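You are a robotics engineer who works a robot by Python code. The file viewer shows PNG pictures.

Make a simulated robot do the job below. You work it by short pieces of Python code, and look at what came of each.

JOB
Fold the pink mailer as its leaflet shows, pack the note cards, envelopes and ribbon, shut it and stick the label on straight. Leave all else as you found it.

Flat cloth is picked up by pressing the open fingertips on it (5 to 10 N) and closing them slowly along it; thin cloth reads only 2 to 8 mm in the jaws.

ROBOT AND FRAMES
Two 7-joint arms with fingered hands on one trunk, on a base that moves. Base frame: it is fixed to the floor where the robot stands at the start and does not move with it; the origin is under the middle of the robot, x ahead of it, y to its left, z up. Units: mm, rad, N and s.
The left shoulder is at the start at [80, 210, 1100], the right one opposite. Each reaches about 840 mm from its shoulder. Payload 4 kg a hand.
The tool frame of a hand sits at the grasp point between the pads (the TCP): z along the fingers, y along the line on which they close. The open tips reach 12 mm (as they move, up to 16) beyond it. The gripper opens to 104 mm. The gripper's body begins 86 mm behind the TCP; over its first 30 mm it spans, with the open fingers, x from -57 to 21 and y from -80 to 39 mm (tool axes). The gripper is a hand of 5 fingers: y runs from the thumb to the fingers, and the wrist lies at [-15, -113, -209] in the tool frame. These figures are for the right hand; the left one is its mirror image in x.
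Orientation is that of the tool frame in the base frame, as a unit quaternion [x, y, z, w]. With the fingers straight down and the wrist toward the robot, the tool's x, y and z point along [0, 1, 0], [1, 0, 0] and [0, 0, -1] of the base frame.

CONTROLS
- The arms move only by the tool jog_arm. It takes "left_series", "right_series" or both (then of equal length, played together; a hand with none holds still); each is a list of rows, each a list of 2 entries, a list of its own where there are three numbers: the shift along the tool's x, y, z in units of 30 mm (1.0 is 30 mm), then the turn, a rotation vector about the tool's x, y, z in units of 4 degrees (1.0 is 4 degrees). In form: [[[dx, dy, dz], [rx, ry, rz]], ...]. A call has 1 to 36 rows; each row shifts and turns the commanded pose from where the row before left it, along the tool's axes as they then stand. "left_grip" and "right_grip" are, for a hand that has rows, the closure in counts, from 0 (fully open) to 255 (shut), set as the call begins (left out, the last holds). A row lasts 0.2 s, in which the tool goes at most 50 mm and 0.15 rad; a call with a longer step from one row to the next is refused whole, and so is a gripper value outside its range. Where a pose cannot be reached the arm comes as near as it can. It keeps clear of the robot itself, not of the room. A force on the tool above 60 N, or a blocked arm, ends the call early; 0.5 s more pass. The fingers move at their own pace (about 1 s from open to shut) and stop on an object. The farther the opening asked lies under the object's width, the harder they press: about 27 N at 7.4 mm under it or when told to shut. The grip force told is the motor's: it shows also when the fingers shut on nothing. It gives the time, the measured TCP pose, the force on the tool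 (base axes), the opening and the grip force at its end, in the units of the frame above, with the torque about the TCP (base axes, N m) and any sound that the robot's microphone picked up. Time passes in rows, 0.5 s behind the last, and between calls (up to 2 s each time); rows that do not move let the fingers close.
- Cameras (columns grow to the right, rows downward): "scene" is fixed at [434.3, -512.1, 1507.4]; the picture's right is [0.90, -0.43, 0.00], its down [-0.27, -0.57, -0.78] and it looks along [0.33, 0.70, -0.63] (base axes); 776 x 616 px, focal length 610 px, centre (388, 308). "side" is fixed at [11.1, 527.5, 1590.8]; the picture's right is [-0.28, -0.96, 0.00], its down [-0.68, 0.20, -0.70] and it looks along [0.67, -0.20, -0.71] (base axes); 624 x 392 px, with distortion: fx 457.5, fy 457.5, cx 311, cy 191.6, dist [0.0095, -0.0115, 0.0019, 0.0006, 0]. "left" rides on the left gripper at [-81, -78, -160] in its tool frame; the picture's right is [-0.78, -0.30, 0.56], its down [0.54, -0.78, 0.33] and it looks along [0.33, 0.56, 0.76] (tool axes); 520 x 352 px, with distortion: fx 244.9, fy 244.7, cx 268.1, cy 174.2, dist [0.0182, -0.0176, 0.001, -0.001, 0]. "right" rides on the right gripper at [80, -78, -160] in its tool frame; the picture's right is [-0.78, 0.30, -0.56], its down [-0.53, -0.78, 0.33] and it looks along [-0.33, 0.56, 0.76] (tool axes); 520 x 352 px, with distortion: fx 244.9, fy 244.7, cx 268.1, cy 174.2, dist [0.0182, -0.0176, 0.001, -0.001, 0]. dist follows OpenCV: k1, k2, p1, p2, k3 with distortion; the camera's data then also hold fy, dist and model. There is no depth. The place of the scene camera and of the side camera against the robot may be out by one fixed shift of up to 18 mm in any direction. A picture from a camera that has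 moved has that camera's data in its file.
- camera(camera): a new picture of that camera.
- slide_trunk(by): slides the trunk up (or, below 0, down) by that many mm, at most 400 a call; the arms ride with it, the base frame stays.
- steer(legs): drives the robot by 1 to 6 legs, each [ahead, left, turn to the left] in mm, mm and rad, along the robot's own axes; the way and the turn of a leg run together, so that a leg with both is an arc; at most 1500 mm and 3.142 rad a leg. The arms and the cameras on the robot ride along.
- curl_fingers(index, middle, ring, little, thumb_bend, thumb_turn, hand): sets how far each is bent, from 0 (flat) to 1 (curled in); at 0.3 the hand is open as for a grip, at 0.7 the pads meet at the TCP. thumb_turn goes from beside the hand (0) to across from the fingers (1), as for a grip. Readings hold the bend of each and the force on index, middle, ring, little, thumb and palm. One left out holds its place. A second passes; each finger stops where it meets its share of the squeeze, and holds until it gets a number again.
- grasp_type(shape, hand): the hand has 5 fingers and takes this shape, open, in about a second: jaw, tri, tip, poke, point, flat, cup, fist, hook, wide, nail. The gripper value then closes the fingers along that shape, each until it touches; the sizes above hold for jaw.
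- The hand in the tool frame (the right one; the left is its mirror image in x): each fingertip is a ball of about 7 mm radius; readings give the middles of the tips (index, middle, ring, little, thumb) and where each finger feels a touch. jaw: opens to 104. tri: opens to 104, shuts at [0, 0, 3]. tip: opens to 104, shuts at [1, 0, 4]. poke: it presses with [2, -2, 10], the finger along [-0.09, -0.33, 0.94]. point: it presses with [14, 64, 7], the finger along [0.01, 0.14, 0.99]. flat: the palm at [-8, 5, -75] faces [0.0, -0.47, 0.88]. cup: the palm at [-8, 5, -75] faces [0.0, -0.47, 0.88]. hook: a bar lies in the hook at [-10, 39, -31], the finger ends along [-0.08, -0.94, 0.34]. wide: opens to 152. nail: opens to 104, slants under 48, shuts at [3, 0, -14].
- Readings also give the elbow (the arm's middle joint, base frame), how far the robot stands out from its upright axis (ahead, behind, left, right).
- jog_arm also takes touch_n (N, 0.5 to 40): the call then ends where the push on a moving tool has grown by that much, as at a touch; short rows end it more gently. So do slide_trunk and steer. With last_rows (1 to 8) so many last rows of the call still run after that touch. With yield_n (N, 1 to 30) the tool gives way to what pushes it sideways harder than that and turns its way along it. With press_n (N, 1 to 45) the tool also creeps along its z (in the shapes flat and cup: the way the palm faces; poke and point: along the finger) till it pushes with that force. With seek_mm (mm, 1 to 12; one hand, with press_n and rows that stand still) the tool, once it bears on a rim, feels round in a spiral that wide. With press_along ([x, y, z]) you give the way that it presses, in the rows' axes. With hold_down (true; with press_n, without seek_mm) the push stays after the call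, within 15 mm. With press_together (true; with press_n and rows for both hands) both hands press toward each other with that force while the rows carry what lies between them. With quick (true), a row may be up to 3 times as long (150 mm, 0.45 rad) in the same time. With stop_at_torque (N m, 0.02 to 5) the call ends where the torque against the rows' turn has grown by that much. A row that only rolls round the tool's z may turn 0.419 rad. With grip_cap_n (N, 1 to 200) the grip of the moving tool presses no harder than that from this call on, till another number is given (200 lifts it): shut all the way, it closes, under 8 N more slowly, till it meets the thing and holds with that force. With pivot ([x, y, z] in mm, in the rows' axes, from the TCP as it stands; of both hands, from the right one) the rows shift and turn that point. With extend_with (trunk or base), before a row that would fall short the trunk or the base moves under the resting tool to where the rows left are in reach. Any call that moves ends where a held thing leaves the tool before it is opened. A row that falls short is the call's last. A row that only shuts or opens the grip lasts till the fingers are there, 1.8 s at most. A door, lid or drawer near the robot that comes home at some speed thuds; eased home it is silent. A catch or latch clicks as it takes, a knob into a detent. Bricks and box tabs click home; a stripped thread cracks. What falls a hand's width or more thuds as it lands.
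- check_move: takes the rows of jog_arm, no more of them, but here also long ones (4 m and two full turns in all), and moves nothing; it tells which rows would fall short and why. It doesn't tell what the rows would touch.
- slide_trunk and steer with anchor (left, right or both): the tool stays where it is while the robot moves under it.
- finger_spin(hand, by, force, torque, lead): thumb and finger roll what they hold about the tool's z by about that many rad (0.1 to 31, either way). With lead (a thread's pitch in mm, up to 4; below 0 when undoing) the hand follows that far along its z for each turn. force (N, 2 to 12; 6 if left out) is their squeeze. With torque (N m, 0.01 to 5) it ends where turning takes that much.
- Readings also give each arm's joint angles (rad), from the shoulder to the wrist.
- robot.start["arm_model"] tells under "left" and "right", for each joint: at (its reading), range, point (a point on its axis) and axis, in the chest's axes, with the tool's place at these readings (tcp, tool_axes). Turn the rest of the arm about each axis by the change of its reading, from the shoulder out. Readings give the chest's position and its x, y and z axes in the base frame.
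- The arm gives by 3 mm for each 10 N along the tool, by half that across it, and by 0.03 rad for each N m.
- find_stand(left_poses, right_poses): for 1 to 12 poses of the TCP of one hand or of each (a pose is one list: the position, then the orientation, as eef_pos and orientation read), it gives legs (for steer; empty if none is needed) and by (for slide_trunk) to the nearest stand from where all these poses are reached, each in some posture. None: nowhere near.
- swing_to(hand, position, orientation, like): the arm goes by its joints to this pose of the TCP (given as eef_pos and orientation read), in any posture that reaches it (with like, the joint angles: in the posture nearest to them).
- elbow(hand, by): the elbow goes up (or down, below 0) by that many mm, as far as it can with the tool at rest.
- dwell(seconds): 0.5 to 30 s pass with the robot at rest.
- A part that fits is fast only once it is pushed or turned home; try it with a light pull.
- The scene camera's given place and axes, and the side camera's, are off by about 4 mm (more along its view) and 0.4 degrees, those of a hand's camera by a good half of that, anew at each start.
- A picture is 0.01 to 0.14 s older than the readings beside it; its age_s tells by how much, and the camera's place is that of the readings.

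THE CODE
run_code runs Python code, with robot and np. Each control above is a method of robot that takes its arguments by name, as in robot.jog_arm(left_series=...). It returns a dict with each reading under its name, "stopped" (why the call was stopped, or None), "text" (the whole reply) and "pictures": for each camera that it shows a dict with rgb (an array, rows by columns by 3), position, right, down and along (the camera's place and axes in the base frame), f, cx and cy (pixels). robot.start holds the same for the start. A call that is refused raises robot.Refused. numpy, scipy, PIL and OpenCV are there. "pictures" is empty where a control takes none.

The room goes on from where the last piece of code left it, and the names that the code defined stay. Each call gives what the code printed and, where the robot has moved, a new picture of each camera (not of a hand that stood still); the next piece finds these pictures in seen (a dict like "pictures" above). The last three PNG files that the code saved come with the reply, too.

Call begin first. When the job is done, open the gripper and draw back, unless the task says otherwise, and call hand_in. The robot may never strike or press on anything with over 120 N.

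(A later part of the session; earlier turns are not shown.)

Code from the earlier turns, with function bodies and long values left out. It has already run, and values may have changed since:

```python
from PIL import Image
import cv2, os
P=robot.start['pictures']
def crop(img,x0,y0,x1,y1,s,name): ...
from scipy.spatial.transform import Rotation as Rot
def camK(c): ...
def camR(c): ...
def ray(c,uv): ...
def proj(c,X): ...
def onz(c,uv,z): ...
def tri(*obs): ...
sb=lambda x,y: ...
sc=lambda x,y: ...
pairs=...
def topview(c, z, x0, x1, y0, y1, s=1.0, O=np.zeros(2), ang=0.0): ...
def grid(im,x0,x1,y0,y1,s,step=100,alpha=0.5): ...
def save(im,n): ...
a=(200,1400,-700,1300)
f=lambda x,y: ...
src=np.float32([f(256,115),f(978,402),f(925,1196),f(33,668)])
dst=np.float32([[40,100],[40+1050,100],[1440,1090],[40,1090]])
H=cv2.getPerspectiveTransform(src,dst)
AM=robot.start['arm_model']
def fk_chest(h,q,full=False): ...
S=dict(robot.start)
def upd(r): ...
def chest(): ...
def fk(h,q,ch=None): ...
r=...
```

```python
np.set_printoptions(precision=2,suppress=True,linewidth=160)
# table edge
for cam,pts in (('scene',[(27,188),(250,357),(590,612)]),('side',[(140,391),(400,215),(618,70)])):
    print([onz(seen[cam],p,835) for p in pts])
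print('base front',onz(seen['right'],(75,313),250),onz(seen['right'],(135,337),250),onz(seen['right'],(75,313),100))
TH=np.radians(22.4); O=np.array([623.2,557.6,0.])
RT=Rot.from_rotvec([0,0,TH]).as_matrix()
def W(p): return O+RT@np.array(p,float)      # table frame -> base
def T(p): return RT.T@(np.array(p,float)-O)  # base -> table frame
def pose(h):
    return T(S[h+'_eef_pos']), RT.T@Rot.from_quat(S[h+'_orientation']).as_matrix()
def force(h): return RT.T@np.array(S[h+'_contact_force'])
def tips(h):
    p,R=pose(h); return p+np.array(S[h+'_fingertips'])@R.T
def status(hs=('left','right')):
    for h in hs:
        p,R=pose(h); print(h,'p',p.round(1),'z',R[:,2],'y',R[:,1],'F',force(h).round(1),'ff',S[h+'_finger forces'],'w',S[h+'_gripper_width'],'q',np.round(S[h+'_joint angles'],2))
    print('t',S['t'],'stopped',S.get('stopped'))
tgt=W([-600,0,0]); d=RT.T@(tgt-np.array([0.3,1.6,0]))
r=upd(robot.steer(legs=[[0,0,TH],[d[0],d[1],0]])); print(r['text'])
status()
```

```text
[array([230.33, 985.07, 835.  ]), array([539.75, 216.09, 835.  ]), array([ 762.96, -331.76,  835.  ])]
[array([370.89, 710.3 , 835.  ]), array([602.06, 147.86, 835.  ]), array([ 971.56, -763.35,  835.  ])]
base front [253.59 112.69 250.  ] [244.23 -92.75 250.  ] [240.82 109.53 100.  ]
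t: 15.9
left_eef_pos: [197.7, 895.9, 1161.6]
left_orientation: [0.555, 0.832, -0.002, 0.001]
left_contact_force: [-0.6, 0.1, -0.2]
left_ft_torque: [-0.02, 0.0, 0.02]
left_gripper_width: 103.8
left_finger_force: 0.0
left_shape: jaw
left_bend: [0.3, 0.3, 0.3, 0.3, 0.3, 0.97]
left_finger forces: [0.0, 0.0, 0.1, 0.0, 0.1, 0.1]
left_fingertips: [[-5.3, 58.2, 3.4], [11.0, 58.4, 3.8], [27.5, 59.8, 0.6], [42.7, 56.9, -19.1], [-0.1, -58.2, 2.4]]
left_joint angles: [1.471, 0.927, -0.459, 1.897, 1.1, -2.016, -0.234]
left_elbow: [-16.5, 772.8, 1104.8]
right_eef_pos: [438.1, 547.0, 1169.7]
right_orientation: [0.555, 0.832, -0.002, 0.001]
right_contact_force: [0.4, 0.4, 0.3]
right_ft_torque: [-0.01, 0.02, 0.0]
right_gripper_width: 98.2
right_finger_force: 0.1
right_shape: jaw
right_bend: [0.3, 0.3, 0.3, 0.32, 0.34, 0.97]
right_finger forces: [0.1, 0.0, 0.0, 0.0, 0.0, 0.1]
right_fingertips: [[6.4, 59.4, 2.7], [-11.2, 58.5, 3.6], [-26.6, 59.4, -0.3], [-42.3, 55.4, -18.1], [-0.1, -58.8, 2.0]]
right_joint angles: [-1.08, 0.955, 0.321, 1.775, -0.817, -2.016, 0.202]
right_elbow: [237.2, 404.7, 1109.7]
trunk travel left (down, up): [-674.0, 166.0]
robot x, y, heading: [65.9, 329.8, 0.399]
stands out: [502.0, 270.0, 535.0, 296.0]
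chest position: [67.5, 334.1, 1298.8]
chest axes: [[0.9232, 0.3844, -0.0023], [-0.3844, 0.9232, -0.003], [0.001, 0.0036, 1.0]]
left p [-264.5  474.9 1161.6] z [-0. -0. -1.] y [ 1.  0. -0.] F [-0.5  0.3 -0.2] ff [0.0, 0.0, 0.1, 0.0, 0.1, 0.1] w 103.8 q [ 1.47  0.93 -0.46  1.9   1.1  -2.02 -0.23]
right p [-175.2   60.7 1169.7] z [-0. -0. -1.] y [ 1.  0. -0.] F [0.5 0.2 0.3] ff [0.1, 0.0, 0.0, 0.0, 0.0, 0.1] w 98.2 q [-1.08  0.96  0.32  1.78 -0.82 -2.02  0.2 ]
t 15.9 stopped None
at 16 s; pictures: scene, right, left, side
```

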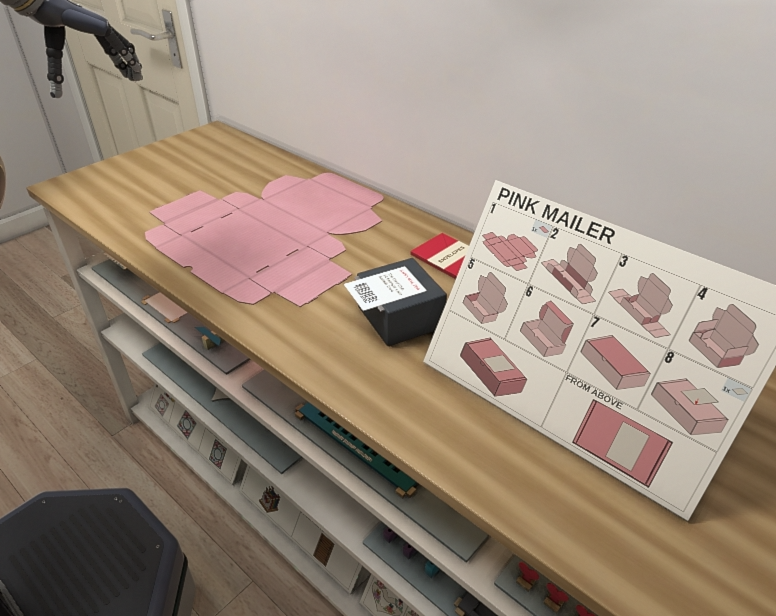

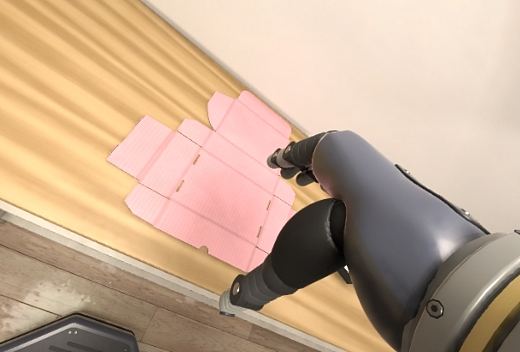

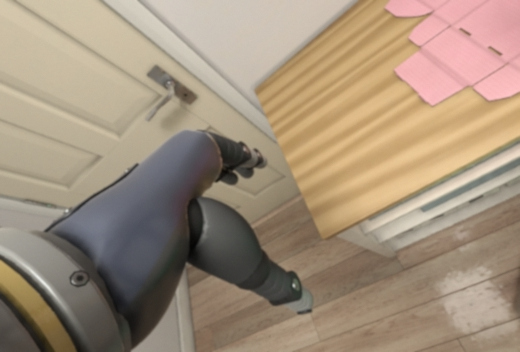

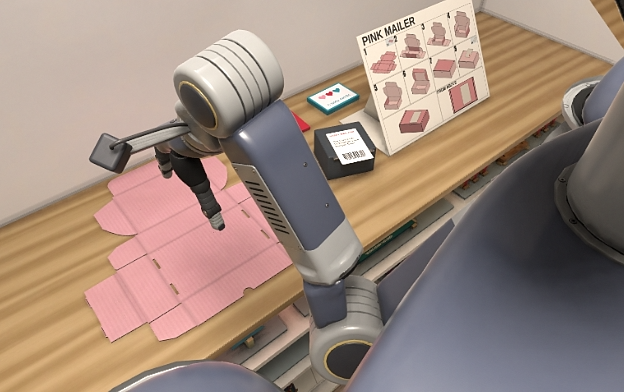

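```python
from scipy.optimize import least_squares
from scipy.spatial.transform import Slerp
def nrm(v): v=np.array(v,float); return v/np.linalg.norm(v)
def ori(z,y):
    z=nrm(z); y=np.array(y,float); y=nrm(y-z*(y@z)); return np.column_stack([np.cross(y,z),y,z])
def Rz(d): return Rot.from_euler('z',d,degrees=True).as_matrix()
def Ry(d): return Rot.from_euler('y',d,degrees=True).as_matrix()
def Rx(d): return Rot.from_euler('x',d,degrees=True).as_matrix()
R0=ori([0,0,-1],[1,0,0])
def YPR(yaw=0,pitch=0,roll=0):
    # pitch>0: fingers swing forward/up ; roll about forward axis; yaw about vertical (left +)
    return Rz(yaw)@Ry(-pitch)@Rx(roll)@R0
def interp(p0,Ra,p1,Rb,n):
    rv=Rot.from_matrix(Ra.T@Rb).as_rotvec()
    return [(p0+(p1-p0)*k/n,Ra@Rot.from_rotvec(rv*k/n).as_matrix()) for k in range(1,n+1)]
def nsteps(p0,Ra,p1,Rb,step,rot):
    return max(1,int(np.ceil(max(np.linalg.norm(p1-p0)/step,Rot.from_matrix(Ra.T@Rb).magnitude()/rot)-1e-9)))
def densify(p,R,wps,step=30,rot=0.12):
    out=[]
    for (p1,R1) in wps:
        p1=np.array(p1,float); R1=R if R1 is None else R1
        out+=interp(p,R,p1,R1,nsteps(p,R,p1,R1,step,rot)); p,R=p1,R1
    return out
def torows(p,R,seq):
    rows=[]
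    for p1,R1 in seq:
        rows.append([list(map(float,R.T@(p1-p)/30)),list(map(float,np.degrees(Rot.from_matrix(R.T@R1).as_rotvec())/4))]); p,R=p1,R1
    return rows
LOG=[]
def jog(**kw):
    r=upd(robot.jog_arm(**kw)); LOG.append(r['text'])
    snd=[l for l in r['text'].split('\n') if any(w in l.lower() for w in('sound','click','thud','heard','microphone'))]
    if snd: print('SOUND',snd)
    if r['stopped']: print('STOPPED',r['stopped'])
    return r
def path(h,wps,step=30,rot=0.12,grip=None,**kw):
    p,R=pose(h); rows=torows(p,R,densify(p,R,wps,step,rot))
    for i in range(0,len(rows),36):
        a={h+'_series':rows[i:i+36]}
        if grip is not None: a[h+'_grip']=grip
        r=jog(**a,**kw)
        if r['stopped']: break
    return r
def go(h,p,R=None,**kw): return path(h,[(p,R)],**kw)
def rel(h,d,**kw): return go(h,pose(h)[0]+np.array(d,float),None,**kw)
def go2(pl,Rl,pr,Rr,step=30,rot=0.12,**kw):
    a,A=pose('left'); b,B=pose('right'); pl=np.array(pl,float); pr=np.array(pr,float)
    Rl=A if Rl is None else Rl; Rr=B if Rr is None else Rr
    n=max(nsteps(a,A,pl,Rl,step,rot),nsteps(b,B,pr,Rr,step,rot))
    L=torows(a,A,interp(a,A,pl,Rl,n)); Rr_=torows(b,B,interp(b,B,pr,Rr,n))
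    for i in range(0,n,36):
        r=jog(left_series=L[i:i+36],right_series=Rr_[i:i+36],**kw)
        if r['stopped']: break
    return r
def chk(h,wps):
    p,R=pose(h); rows=torows(p,R,[(np.array(a,float),b) for a,b in wps])
    r=robot.check_move(**{h+'_series':rows}); return r['text']
def cam(n):
    r=robot.camera(camera=n); return r['pictures'][n]
print(chk('right',[([-130,-160,1050],YPR(0,0))]))
print(chk('left',[([-130,160,1050],YPR(0,0))]))
r=go2([-130,200,1050],YPR(0,5),[-130,-200,1050],YPR(0,5))
print(r['text']); print(r['pictures'].keys()); status()
```

```text
every row is in reach
right fingertips at the last pose, as now bent (base frame): [[615.0, 385.0, 1048.0], [621.0, 370.0, 1047.0], [628.0, 355.0, 1051.0], [629.0, 339.0, 1069.0], [508.0, 335.0, 1049.0]]
every row is in reach
left fingertips at the last pose, as now bent (base frame): [[497.0, 670.0, 1048.0], [491.0, 686.0, 1047.0], [486.0, 703.0, 1051.0], [477.0, 715.0, 1070.0], [386.0, 631.0, 1048.0]]
t: 19.1
left_eef_pos: [427.7, 690.3, 1048.2]
left_orientation: [0.556, 0.83, 0.036, 0.024]
left_contact_force: [-0.8, -0.1, -0.7]
left_ft_torque: [0.02, 0.0, -0.01]
left_gripper_width: 103.8
left_finger_force: 0.1
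left_shape: jaw
left_bend: [0.3, 0.3, 0.3, 0.3, 0.3, 0.97]
left_finger forces: [0.0, 0.1, 0.0, 0.0, 0.0, 0.0]
left_fingertips: [[-5.3, 58.2, 3.4], [11.0, 58.4, 3.8], [27.5, 59.8, 0.6], [42.7, 56.9, -19.1], [-0.1, -58.2, 2.4]]
left_joint angles: [0.956, 0.66, -1.19, 2.105, 0.351, -1.599, 0.531]
left_elbow: [80.4, 731.0, 1060.4]
right_eef_pos: [578.8, 320.8, 1049.3]
right_orientation: [0.554, 0.832, 0.035, 0.023]
right_contact_force: [0.1, 0.1, 0.2]
right_ft_torque: [-0.02, -0.01, 0.02]
right_gripper_width: 98.2
right_finger_force: 0.0
right_shape: jaw
right_bend: [0.3, 0.3, 0.3, 0.32, 0.34, 0.97]
right_finger forces: [0.0, 0.0, 0.0, 0.0, 0.0, 0.1]
right_fingertips: [[6.4, 59.4, 2.7], [-11.2, 58.5, 3.6], [-26.6, 59.4, -0.3], [-42.3, 55.4, -18.1], [-0.1, -58.8, 2.0]]
right_joint angles: [-0.88, 0.604, 1.124, 2.112, -0.293, -1.641, -0.506]
right_elbow: [248.2, 328.7, 1045.7]
left joints allow a turn about the tool's z of: [3.84, -0.698]
right joints allow a turn about the tool's z of: [3.665, -0.698]
trunk travel left (down, up): [-674.0, 166.0]
robot x, y, heading: [65.9, 329.8, 0.399]
stands out: [545.0, 270.0, 437.0, 300.0]
chest position: [67.8, 332.1, 1298.7]
chest axes: [[0.9232, 0.3843, -0.0023], [-0.3843, 0.9232, -0.0004], [0.0019, 0.0012, 1.0]]
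dict_keys([])
left p [-130.2  197.2 1048.2] z [ 0.09  0.   -1.  ] y [ 1.   -0.    0.09] F [-0.8  0.2 -0.7] ff [0.0, 0.1, 0.0, 0.0, 0.0, 0.0] w 103.8 q [ 0.96  0.66 -1.19  2.1   0.35 -1.6   0.53]
right p [-131.3 -202.  1049.3] z [ 0.08  0.   -1.  ] y [1.   0.   0.08] F [0.1 0.1 0.2] ff [0.0, 0.0, 0.0, 0.0, 0.0, 0.1] w 98.2 q [-0.88  0.6   1.12  2.11 -0.29 -1.64 -0.51]
t 19.1 stopped None
at 19 s; pictures: scene, right, left, side
```

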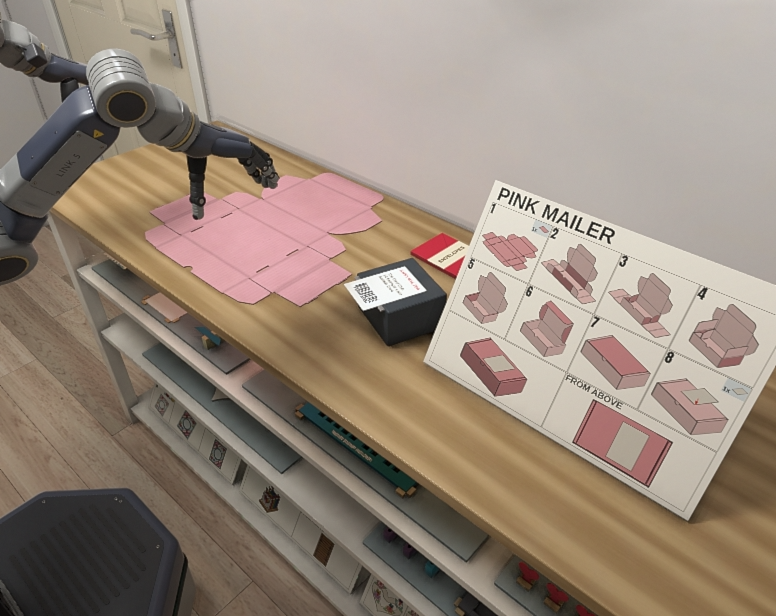

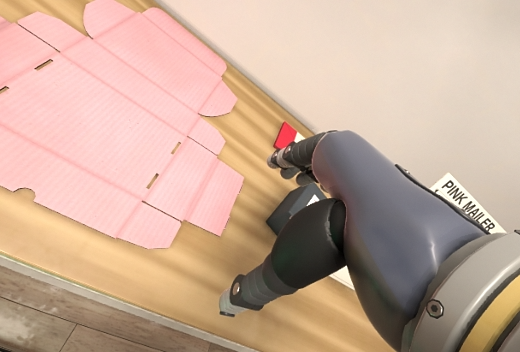

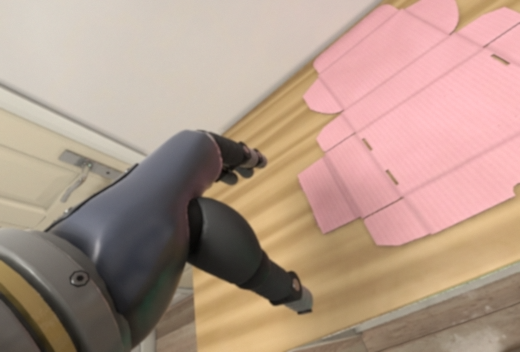

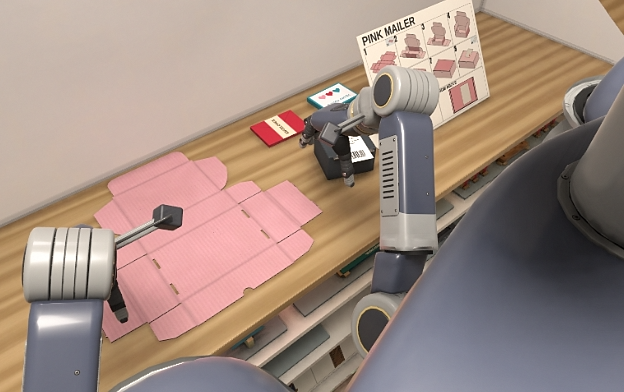

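```python
VIEWS=[]
def snap(h):
    c=dict(cam(h)); c['name']=h
    if h in('left','right'): c['tool']=pose(h)
    VIEWS.append(c); return c
for k in('scene','side'):
    c=dict(P[k]); c['name']=k; VIEWS.append(c)
snap('left');snap('right')
for (p,y,pt,ro) in [([-40,130,1020],0,0,0),([-20,200,980],-35,10,0),([-100,120,960],-15,25,0),([40,170,1080],-50,0,0)]:
    pr=[p[0],-p[1],p[2]]
    go2(p,YPR(y,pt,ro),pr,YPR(-y,pt,-ro)) if p[1]>=120 and y>-30 else None
    if not(p[1]>=120 and y>-30):
        go2(p,YPR(y,pt,ro),pr,YPR(-y,pt,-ro))
    robot.dwell(seconds=0.5)
    upd(robot.dwell(seconds=0.5))
    snap('left');snap('right'); status()
im=np.vstack([np.hstack([VIEWS[2+2*i]['rgb'],VIEWS[3+2*i]['rgb']]) for i in range(1,5)]); save(im,'a.png')
```

```text
left p [ -42.7  130.5 1021.4] z [ 0. -0. -1.] y [ 1. -0.  0.] F [ 0.7  0.9 -1.1] ff [0.0, 0.0, 0.0, 0.0, 0.0, 0.0] w 103.8 q [ 0.53  0.85 -1.08  1.66  0.39 -1.51  0.68]
right p [ -41.3 -129.3 1021.4] z [ 0.  0. -1.] y [ 1. -0.  0.] F [-0.3  0.2 -0.4] ff [0.0, 0.0, 0.0, 0.0, 0.0, 0.0] w 98.2 q [-0.84  0.79  0.98  1.67 -0.52 -1.43 -0.31]
t 21.5 stopped None
left p [-19.5 202.3 980. ] z [ 0.14 -0.09 -0.99] y [ 0.81 -0.56  0.17] F [-0.2 -0.7 -0.9] ff [0.1, 0.1, 0.0, 0.0, 0.1, 0.1] w 103.8 q [ 0.9   0.79 -1.12  1.48  1.   -1.04 -0.37]
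right p [ -19.2 -199.6  980.2] z [ 0.14  0.1  -0.98] y [0.81 0.56 0.17] F [0.2 0.  0.2] ff [0.0, 0.0, 0.0, 0.0, 0.0, 0.1] w 98.2 q [-0.42  0.74  1.03  1.48  0.14 -1.56 -1.17]
t 24.2 stopped None
left p [-100.9  118.5  960.7] z [ 0.41 -0.11 -0.91] y [ 0.87 -0.24  0.42] F [-0.2  0.8  0.3] ff [0.0, 0.0, 0.1, 0.1, 0.0, 0.0] w 103.8 q [ 1.19 -0.23 -1.15  1.92  0.23 -0.82 -0.49]
right p [ -99.6 -120.9  960.8] z [ 0.41  0.11 -0.91] y [0.88 0.24 0.42] F [0.8 0.3 0. ] ff [0.0, 0.0, 0.1, 0.0, 0.1, 0.0] w 98.2 q [-1.3  -0.2   1.07  1.93  0.14 -0.74  0.04]
t 26.7 stopped None
left p [  38.8  173.  1080.1] z [-0. -0. -1.] y [ 0.64 -0.77  0.  ] F [-0.2 -0.2 -0.6] ff [0.0, 0.0, 0.0, 0.0, 0.1, 0.0] w 103.8 q [ 0.51  1.21 -0.91  1.05  1.24 -1.35 -0.56]
right p [  40.8 -169.3 1079.2] z [ 0.    0.01 -1.  ] y [0.64 0.77 0.01] F [-0.5  0.1 -0.1] ff [0.0, 0.0, 0.0, 0.0, 0.0, 0.1] w 98.2 q [-0.21  1.14  0.72  1.05 -0.06 -1.74 -1.14]
t 30.4 stopped None
at 30 s; pictures: scene, right, left, side, a.png
```

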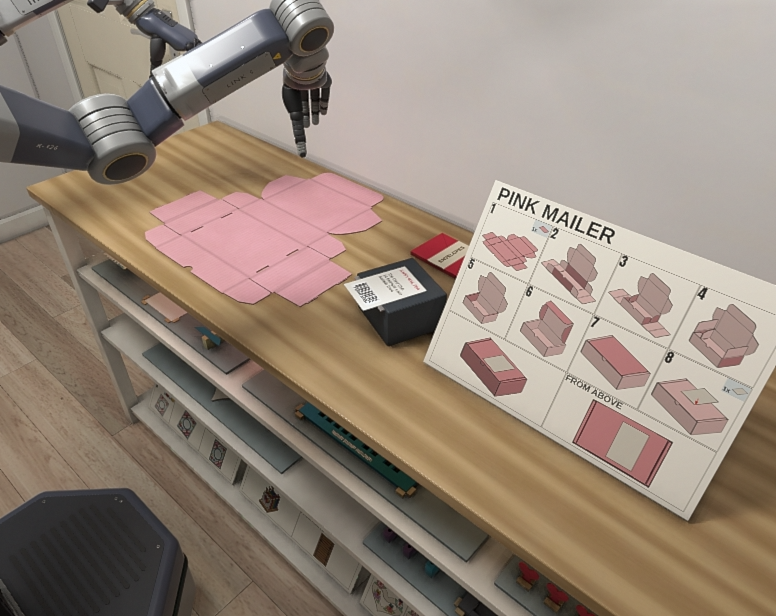

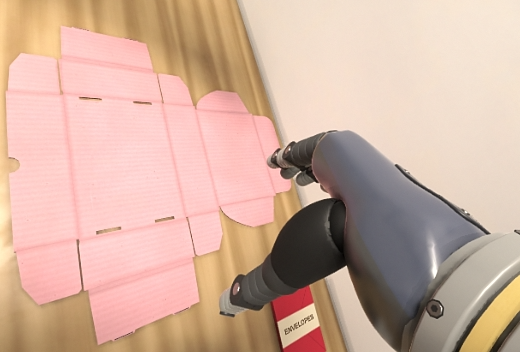

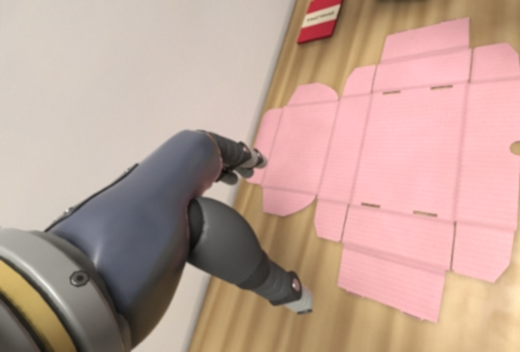

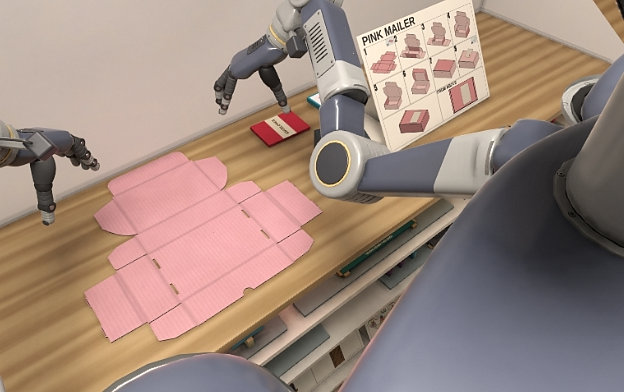

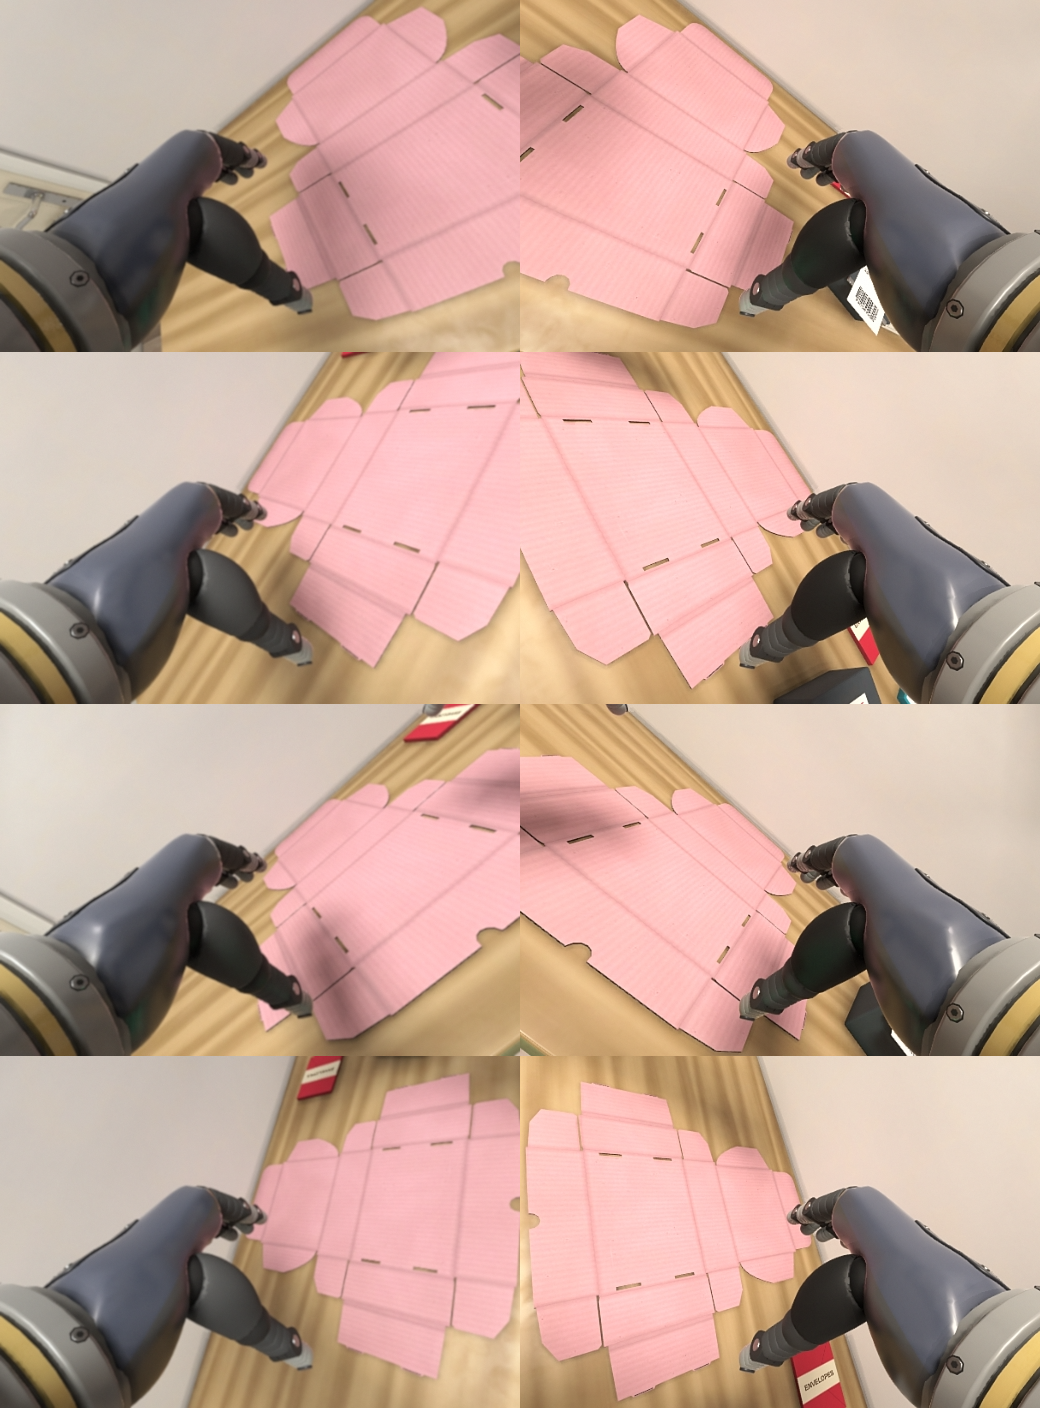

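```python
upd(robot.grasp_type(shape='poke',hand='right')); upd(robot.grasp_type(shape='poke',hand='left'))
go2([-110,300,900],YPR(-10,10),[-110,-260,900],YPR(10,10))
upd(robot.dwell(seconds=0.5)); status(); print(S['right_fingertips'],S['left_fingertips'])
for h in('right','left'):
    p,R=pose(h)
    r=go(h,[p[0],p[1],820],step=4,touch_n=2)
    print(r['text']); print(h,tips(h)[0],force(h))
    rel(h,[0,0,30])
    print(tips(h)[0])
```

```text
left p [-107.4  297.4  900.1] z [ 0.17 -0.03 -0.98] y [ 0.97 -0.17  0.17] F [-0.  -0.3 -0.4] ff [0.0, 0.0, 0.0, 0.0, 0.0, 0.1] w 0.0 q [ 1.48  0.22 -1.21  1.71  0.56 -1.03 -0.47]
right p [-113.7 -263.   900. ] z [ 0.17  0.02 -0.98] y [0.97 0.17 0.17] F [-0.   0.8  0.4] ff [0.0, 0.1, 0.0, 0.0, 0.0, 0.0] w 0.0 q [-0.87  0.14  1.32  1.77  0.37 -1.14 -0.71]
t 37.1 stopped None
[[2.8, 0.9, 2.8], [-8.3, -4.1, -47.0], [-25.3, -7.0, -55.3], [-37.4, -7.8, -60.9], [6.6, -3.4, -41.9]] [[-1.9, 1.0, 3.5], [9.2, -3.9, -47.3], [25.5, -6.7, -54.0], [36.9, -9.1, -60.6], [-5.4, -2.9, -41.0]]
STOPPED stopped in row 20 (right hand): the force on the tool changed by as much as was asked; the commanded pose now lies on the row's line, as far along as the tool got
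t: 41.6
left_eef_pos: [410.8, 791.7, 900.0]
left_orientation: [0.624, 0.777, 0.067, 0.055]
left_contact_force: [0.5, -0.2, 0.2]
left_ft_torque: [0.01, -0.04, 0.0]
left_gripper_width: 0.0
left_finger_force: 0.1
left_shape: poke
left_bend: [0.71, 0.93, 0.95, 0.96, 1.0, 1.0]
left_finger forces: [0.0, 0.1, 0.0, 0.1, 0.0, 0.0]
left_fingertips: [[-1.9, 1.0, 3.5], [9.2, -3.9, -47.3], [25.5, -6.7, -54.0], [36.9, -9.1, -60.6], [-5.4, -2.9, -41.0]]
left_joint angles: [1.48, 0.223, -1.211, 1.709, 0.557, -1.033, -0.466]
left_elbow: [23.2, 608.5, 1005.0]
right_eef_pos: [617.6, 270.7, 830.9]
right_orientation: [0.479, 0.873, 0.074, 0.045]
right_contact_force: [0.2, -0.3, 1.0]
right_ft_torque: [-0.01, -0.03, 0.02]
right_gripper_width: 0.0
right_finger_force: 0.0
right_shape: poke
right_bend: [0.71, 0.93, 0.95, 0.96, 1.0, 1.0]
right_finger forces: [0.8, 0.1, 0.1, 0.0, 0.0, 0.0]
right_fingertips: [[3.3, 0.2, 2.7], [-8.3, -4.1, -47.0], [-25.3, -7.0, -55.3], [-37.4, -7.8, -60.9], [6.6, -3.4, -41.9]]
right_touch: [[5.1, 3.1, 11.3], -, -, -, -]
right_joint angles: [-0.946, -0.026, 1.272, 1.576, 0.494, -0.866, -0.675]
right_elbow: [202.7, 157.2, 997.7]
right joints allow a turn about the tool's z of: [0.0, 0.0]
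trunk travel left (down, up): [-674.0, 166.0]
robot x, y, heading: [65.9, 329.8, 0.399]
stands out: [533.0, 270.0, 383.0, 358.0]
chest position: [68.3, 332.2, 1297.9]
chest axes: [[0.9232, 0.3844, -0.0018], [-0.3844, 0.9232, -0.0002], [0.0016, 0.0009, 1.0]]
stopped in row 20 (right hand): the force on the tool changed by as much as was asked; the commanded pose now lies on the row's line, as far along as the tool got
right [-114.43 -259.77  828.25] [ 0.07 -0.35  1.  ]
[-111.41 -259.39  856.99]
STOPPED stopped in row 19 (left hand): the force on the tool changed by as much as was asked; the commanded pose now lies on the row's line, as far along as the tool got
t: 47.4
left_eef_pos: [408.1, 791.5, 831.1]
left_orientation: [0.624, 0.777, 0.067, 0.055]
left_contact_force: [-0.6, -0.1, 0.7]
left_ft_torque: [0.02, 0.03, -0.02]
left_gripper_width: 0.0
left_finger_force: 0.0
left_shape: poke
left_bend: [0.71, 0.93, 0.95, 0.96, 1.0, 1.0]
left_finger forces: [0.3, 0.1, 0.0, 0.0, 0.0, 0.0]
left_fingertips: [[-1.9, 1.0, 3.5], [9.2, -3.9, -47.3], [25.5, -6.7, -54.0], [36.9, -9.1, -60.6], [-5.4, -2.9, -41.0]]
left_touch: [[-4.9, 4.0, 11.1], -, -, -, -]
left_joint angles: [1.525, 0.124, -1.204, 1.518, 0.593, -0.866, -0.679]
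left_elbow: [33.1, 577.3, 998.9]
right_eef_pos: [618.9, 273.0, 859.7]
right_orientation: [0.48, 0.873, 0.074, 0.044]
right_contact_force: [-1.4, 0.0, -0.4]
right_ft_torque: [-0.01, 0.0, 0.0]
right_gripper_width: 0.0
right_finger_force: 0.1
right_shape: poke
right_bend: [0.71, 0.93, 0.95, 0.96, 1.0, 1.0]
right_finger forces: [0.1, 0.0, 0.0, 0.0, 0.0, 0.0]
right_fingertips: [[1.5, 0.9, 3.3], [-8.3, -4.1, -47.0], [-25.3, -7.0, -55.3], [-37.4, -7.8, -60.9], [6.6, -3.4, -41.9]]
right_joint angles: [-0.915, 0.026, 1.285, 1.662, 0.442, -0.977, -0.67]
right_elbow: [202.4, 173.9, 998.1]
left joints allow a turn about the tool's z of: [2.967, -0.698]
trunk travel left (down, up): [-674.0, 166.0]
robot x, y, heading: [65.9, 329.8, 0.399]
stands out: [532.0, 270.0, 387.0, 357.0]
chest position: [68.3, 332.3, 1297.9]
chest axes: [[0.9232, 0.3843, -0.0019], [-0.3843, 0.9232, -0.0003], [0.0016, 0.001, 1.0]]
stopped in row 19 (left hand): the force on the tool changed by as much as was asked; the commanded pose now lies on the row's line, as far along as the tool got
left [-108.5   296.07  827.83] [-0.59  0.14  0.7 ]
[-107.8   295.67  855.63]
at 49 s; pictures: scene, right, left, side
```

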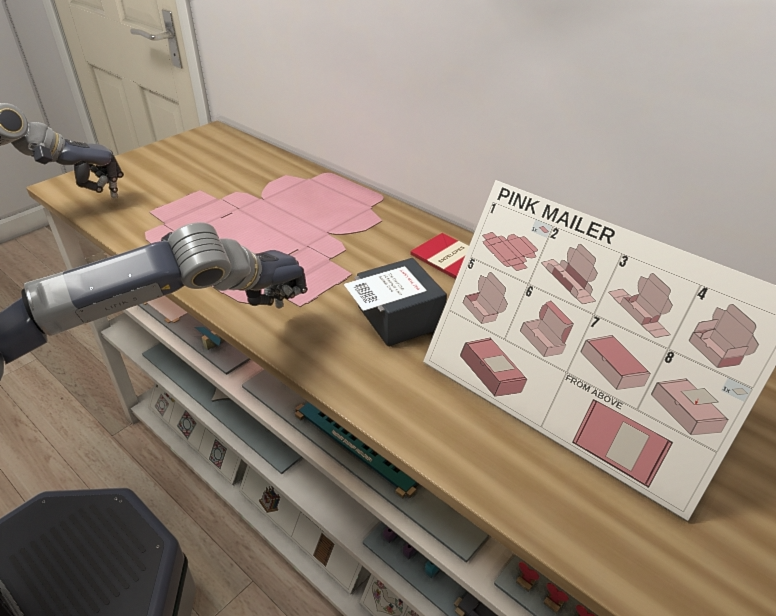

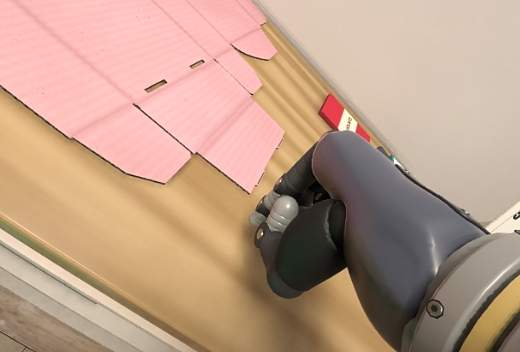

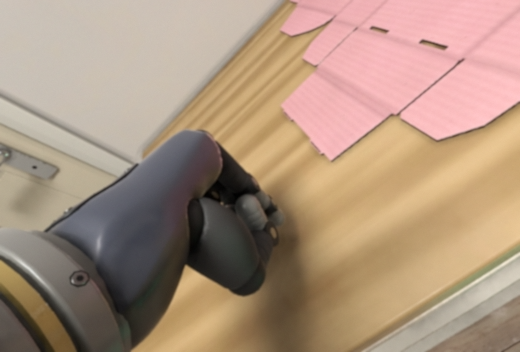

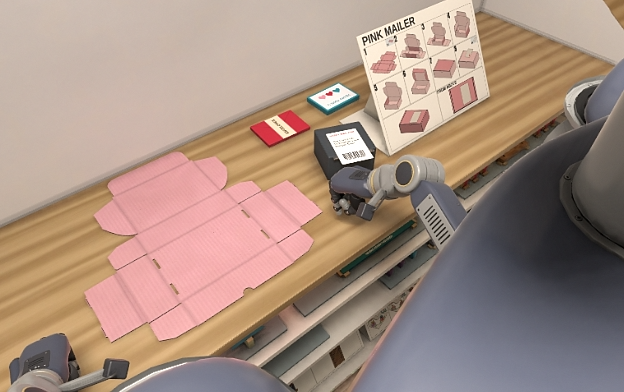

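```python
for h in('left','right'):
    c=dict(seen[h]); c['name']=h; c['tool']=pose(h); VIEWS.append(c)
ZT=820.5
def tv(c,z,u0,u1,v0,v1,s,g=50,alpha=0.3):
    im=topview(c,z,u0,u1,v0,v1,s,O[:2],TH)
    return grid(im,u0,u1,v0,v1,s,g,alpha) if g else im
a=(-200,370,-290,290)
save(tv(VIEWS[11],822.3,*a,2.4),'a.png')
save(tv(VIEWS[5],822.3,*a,2.4),'b.png')
save(tv(VIEWS[10],822.3,*a,2.4),'c.png')
print(len(VIEWS))
```

```text
14
at 49 s; pictures: a.png, b.png, c.png
```

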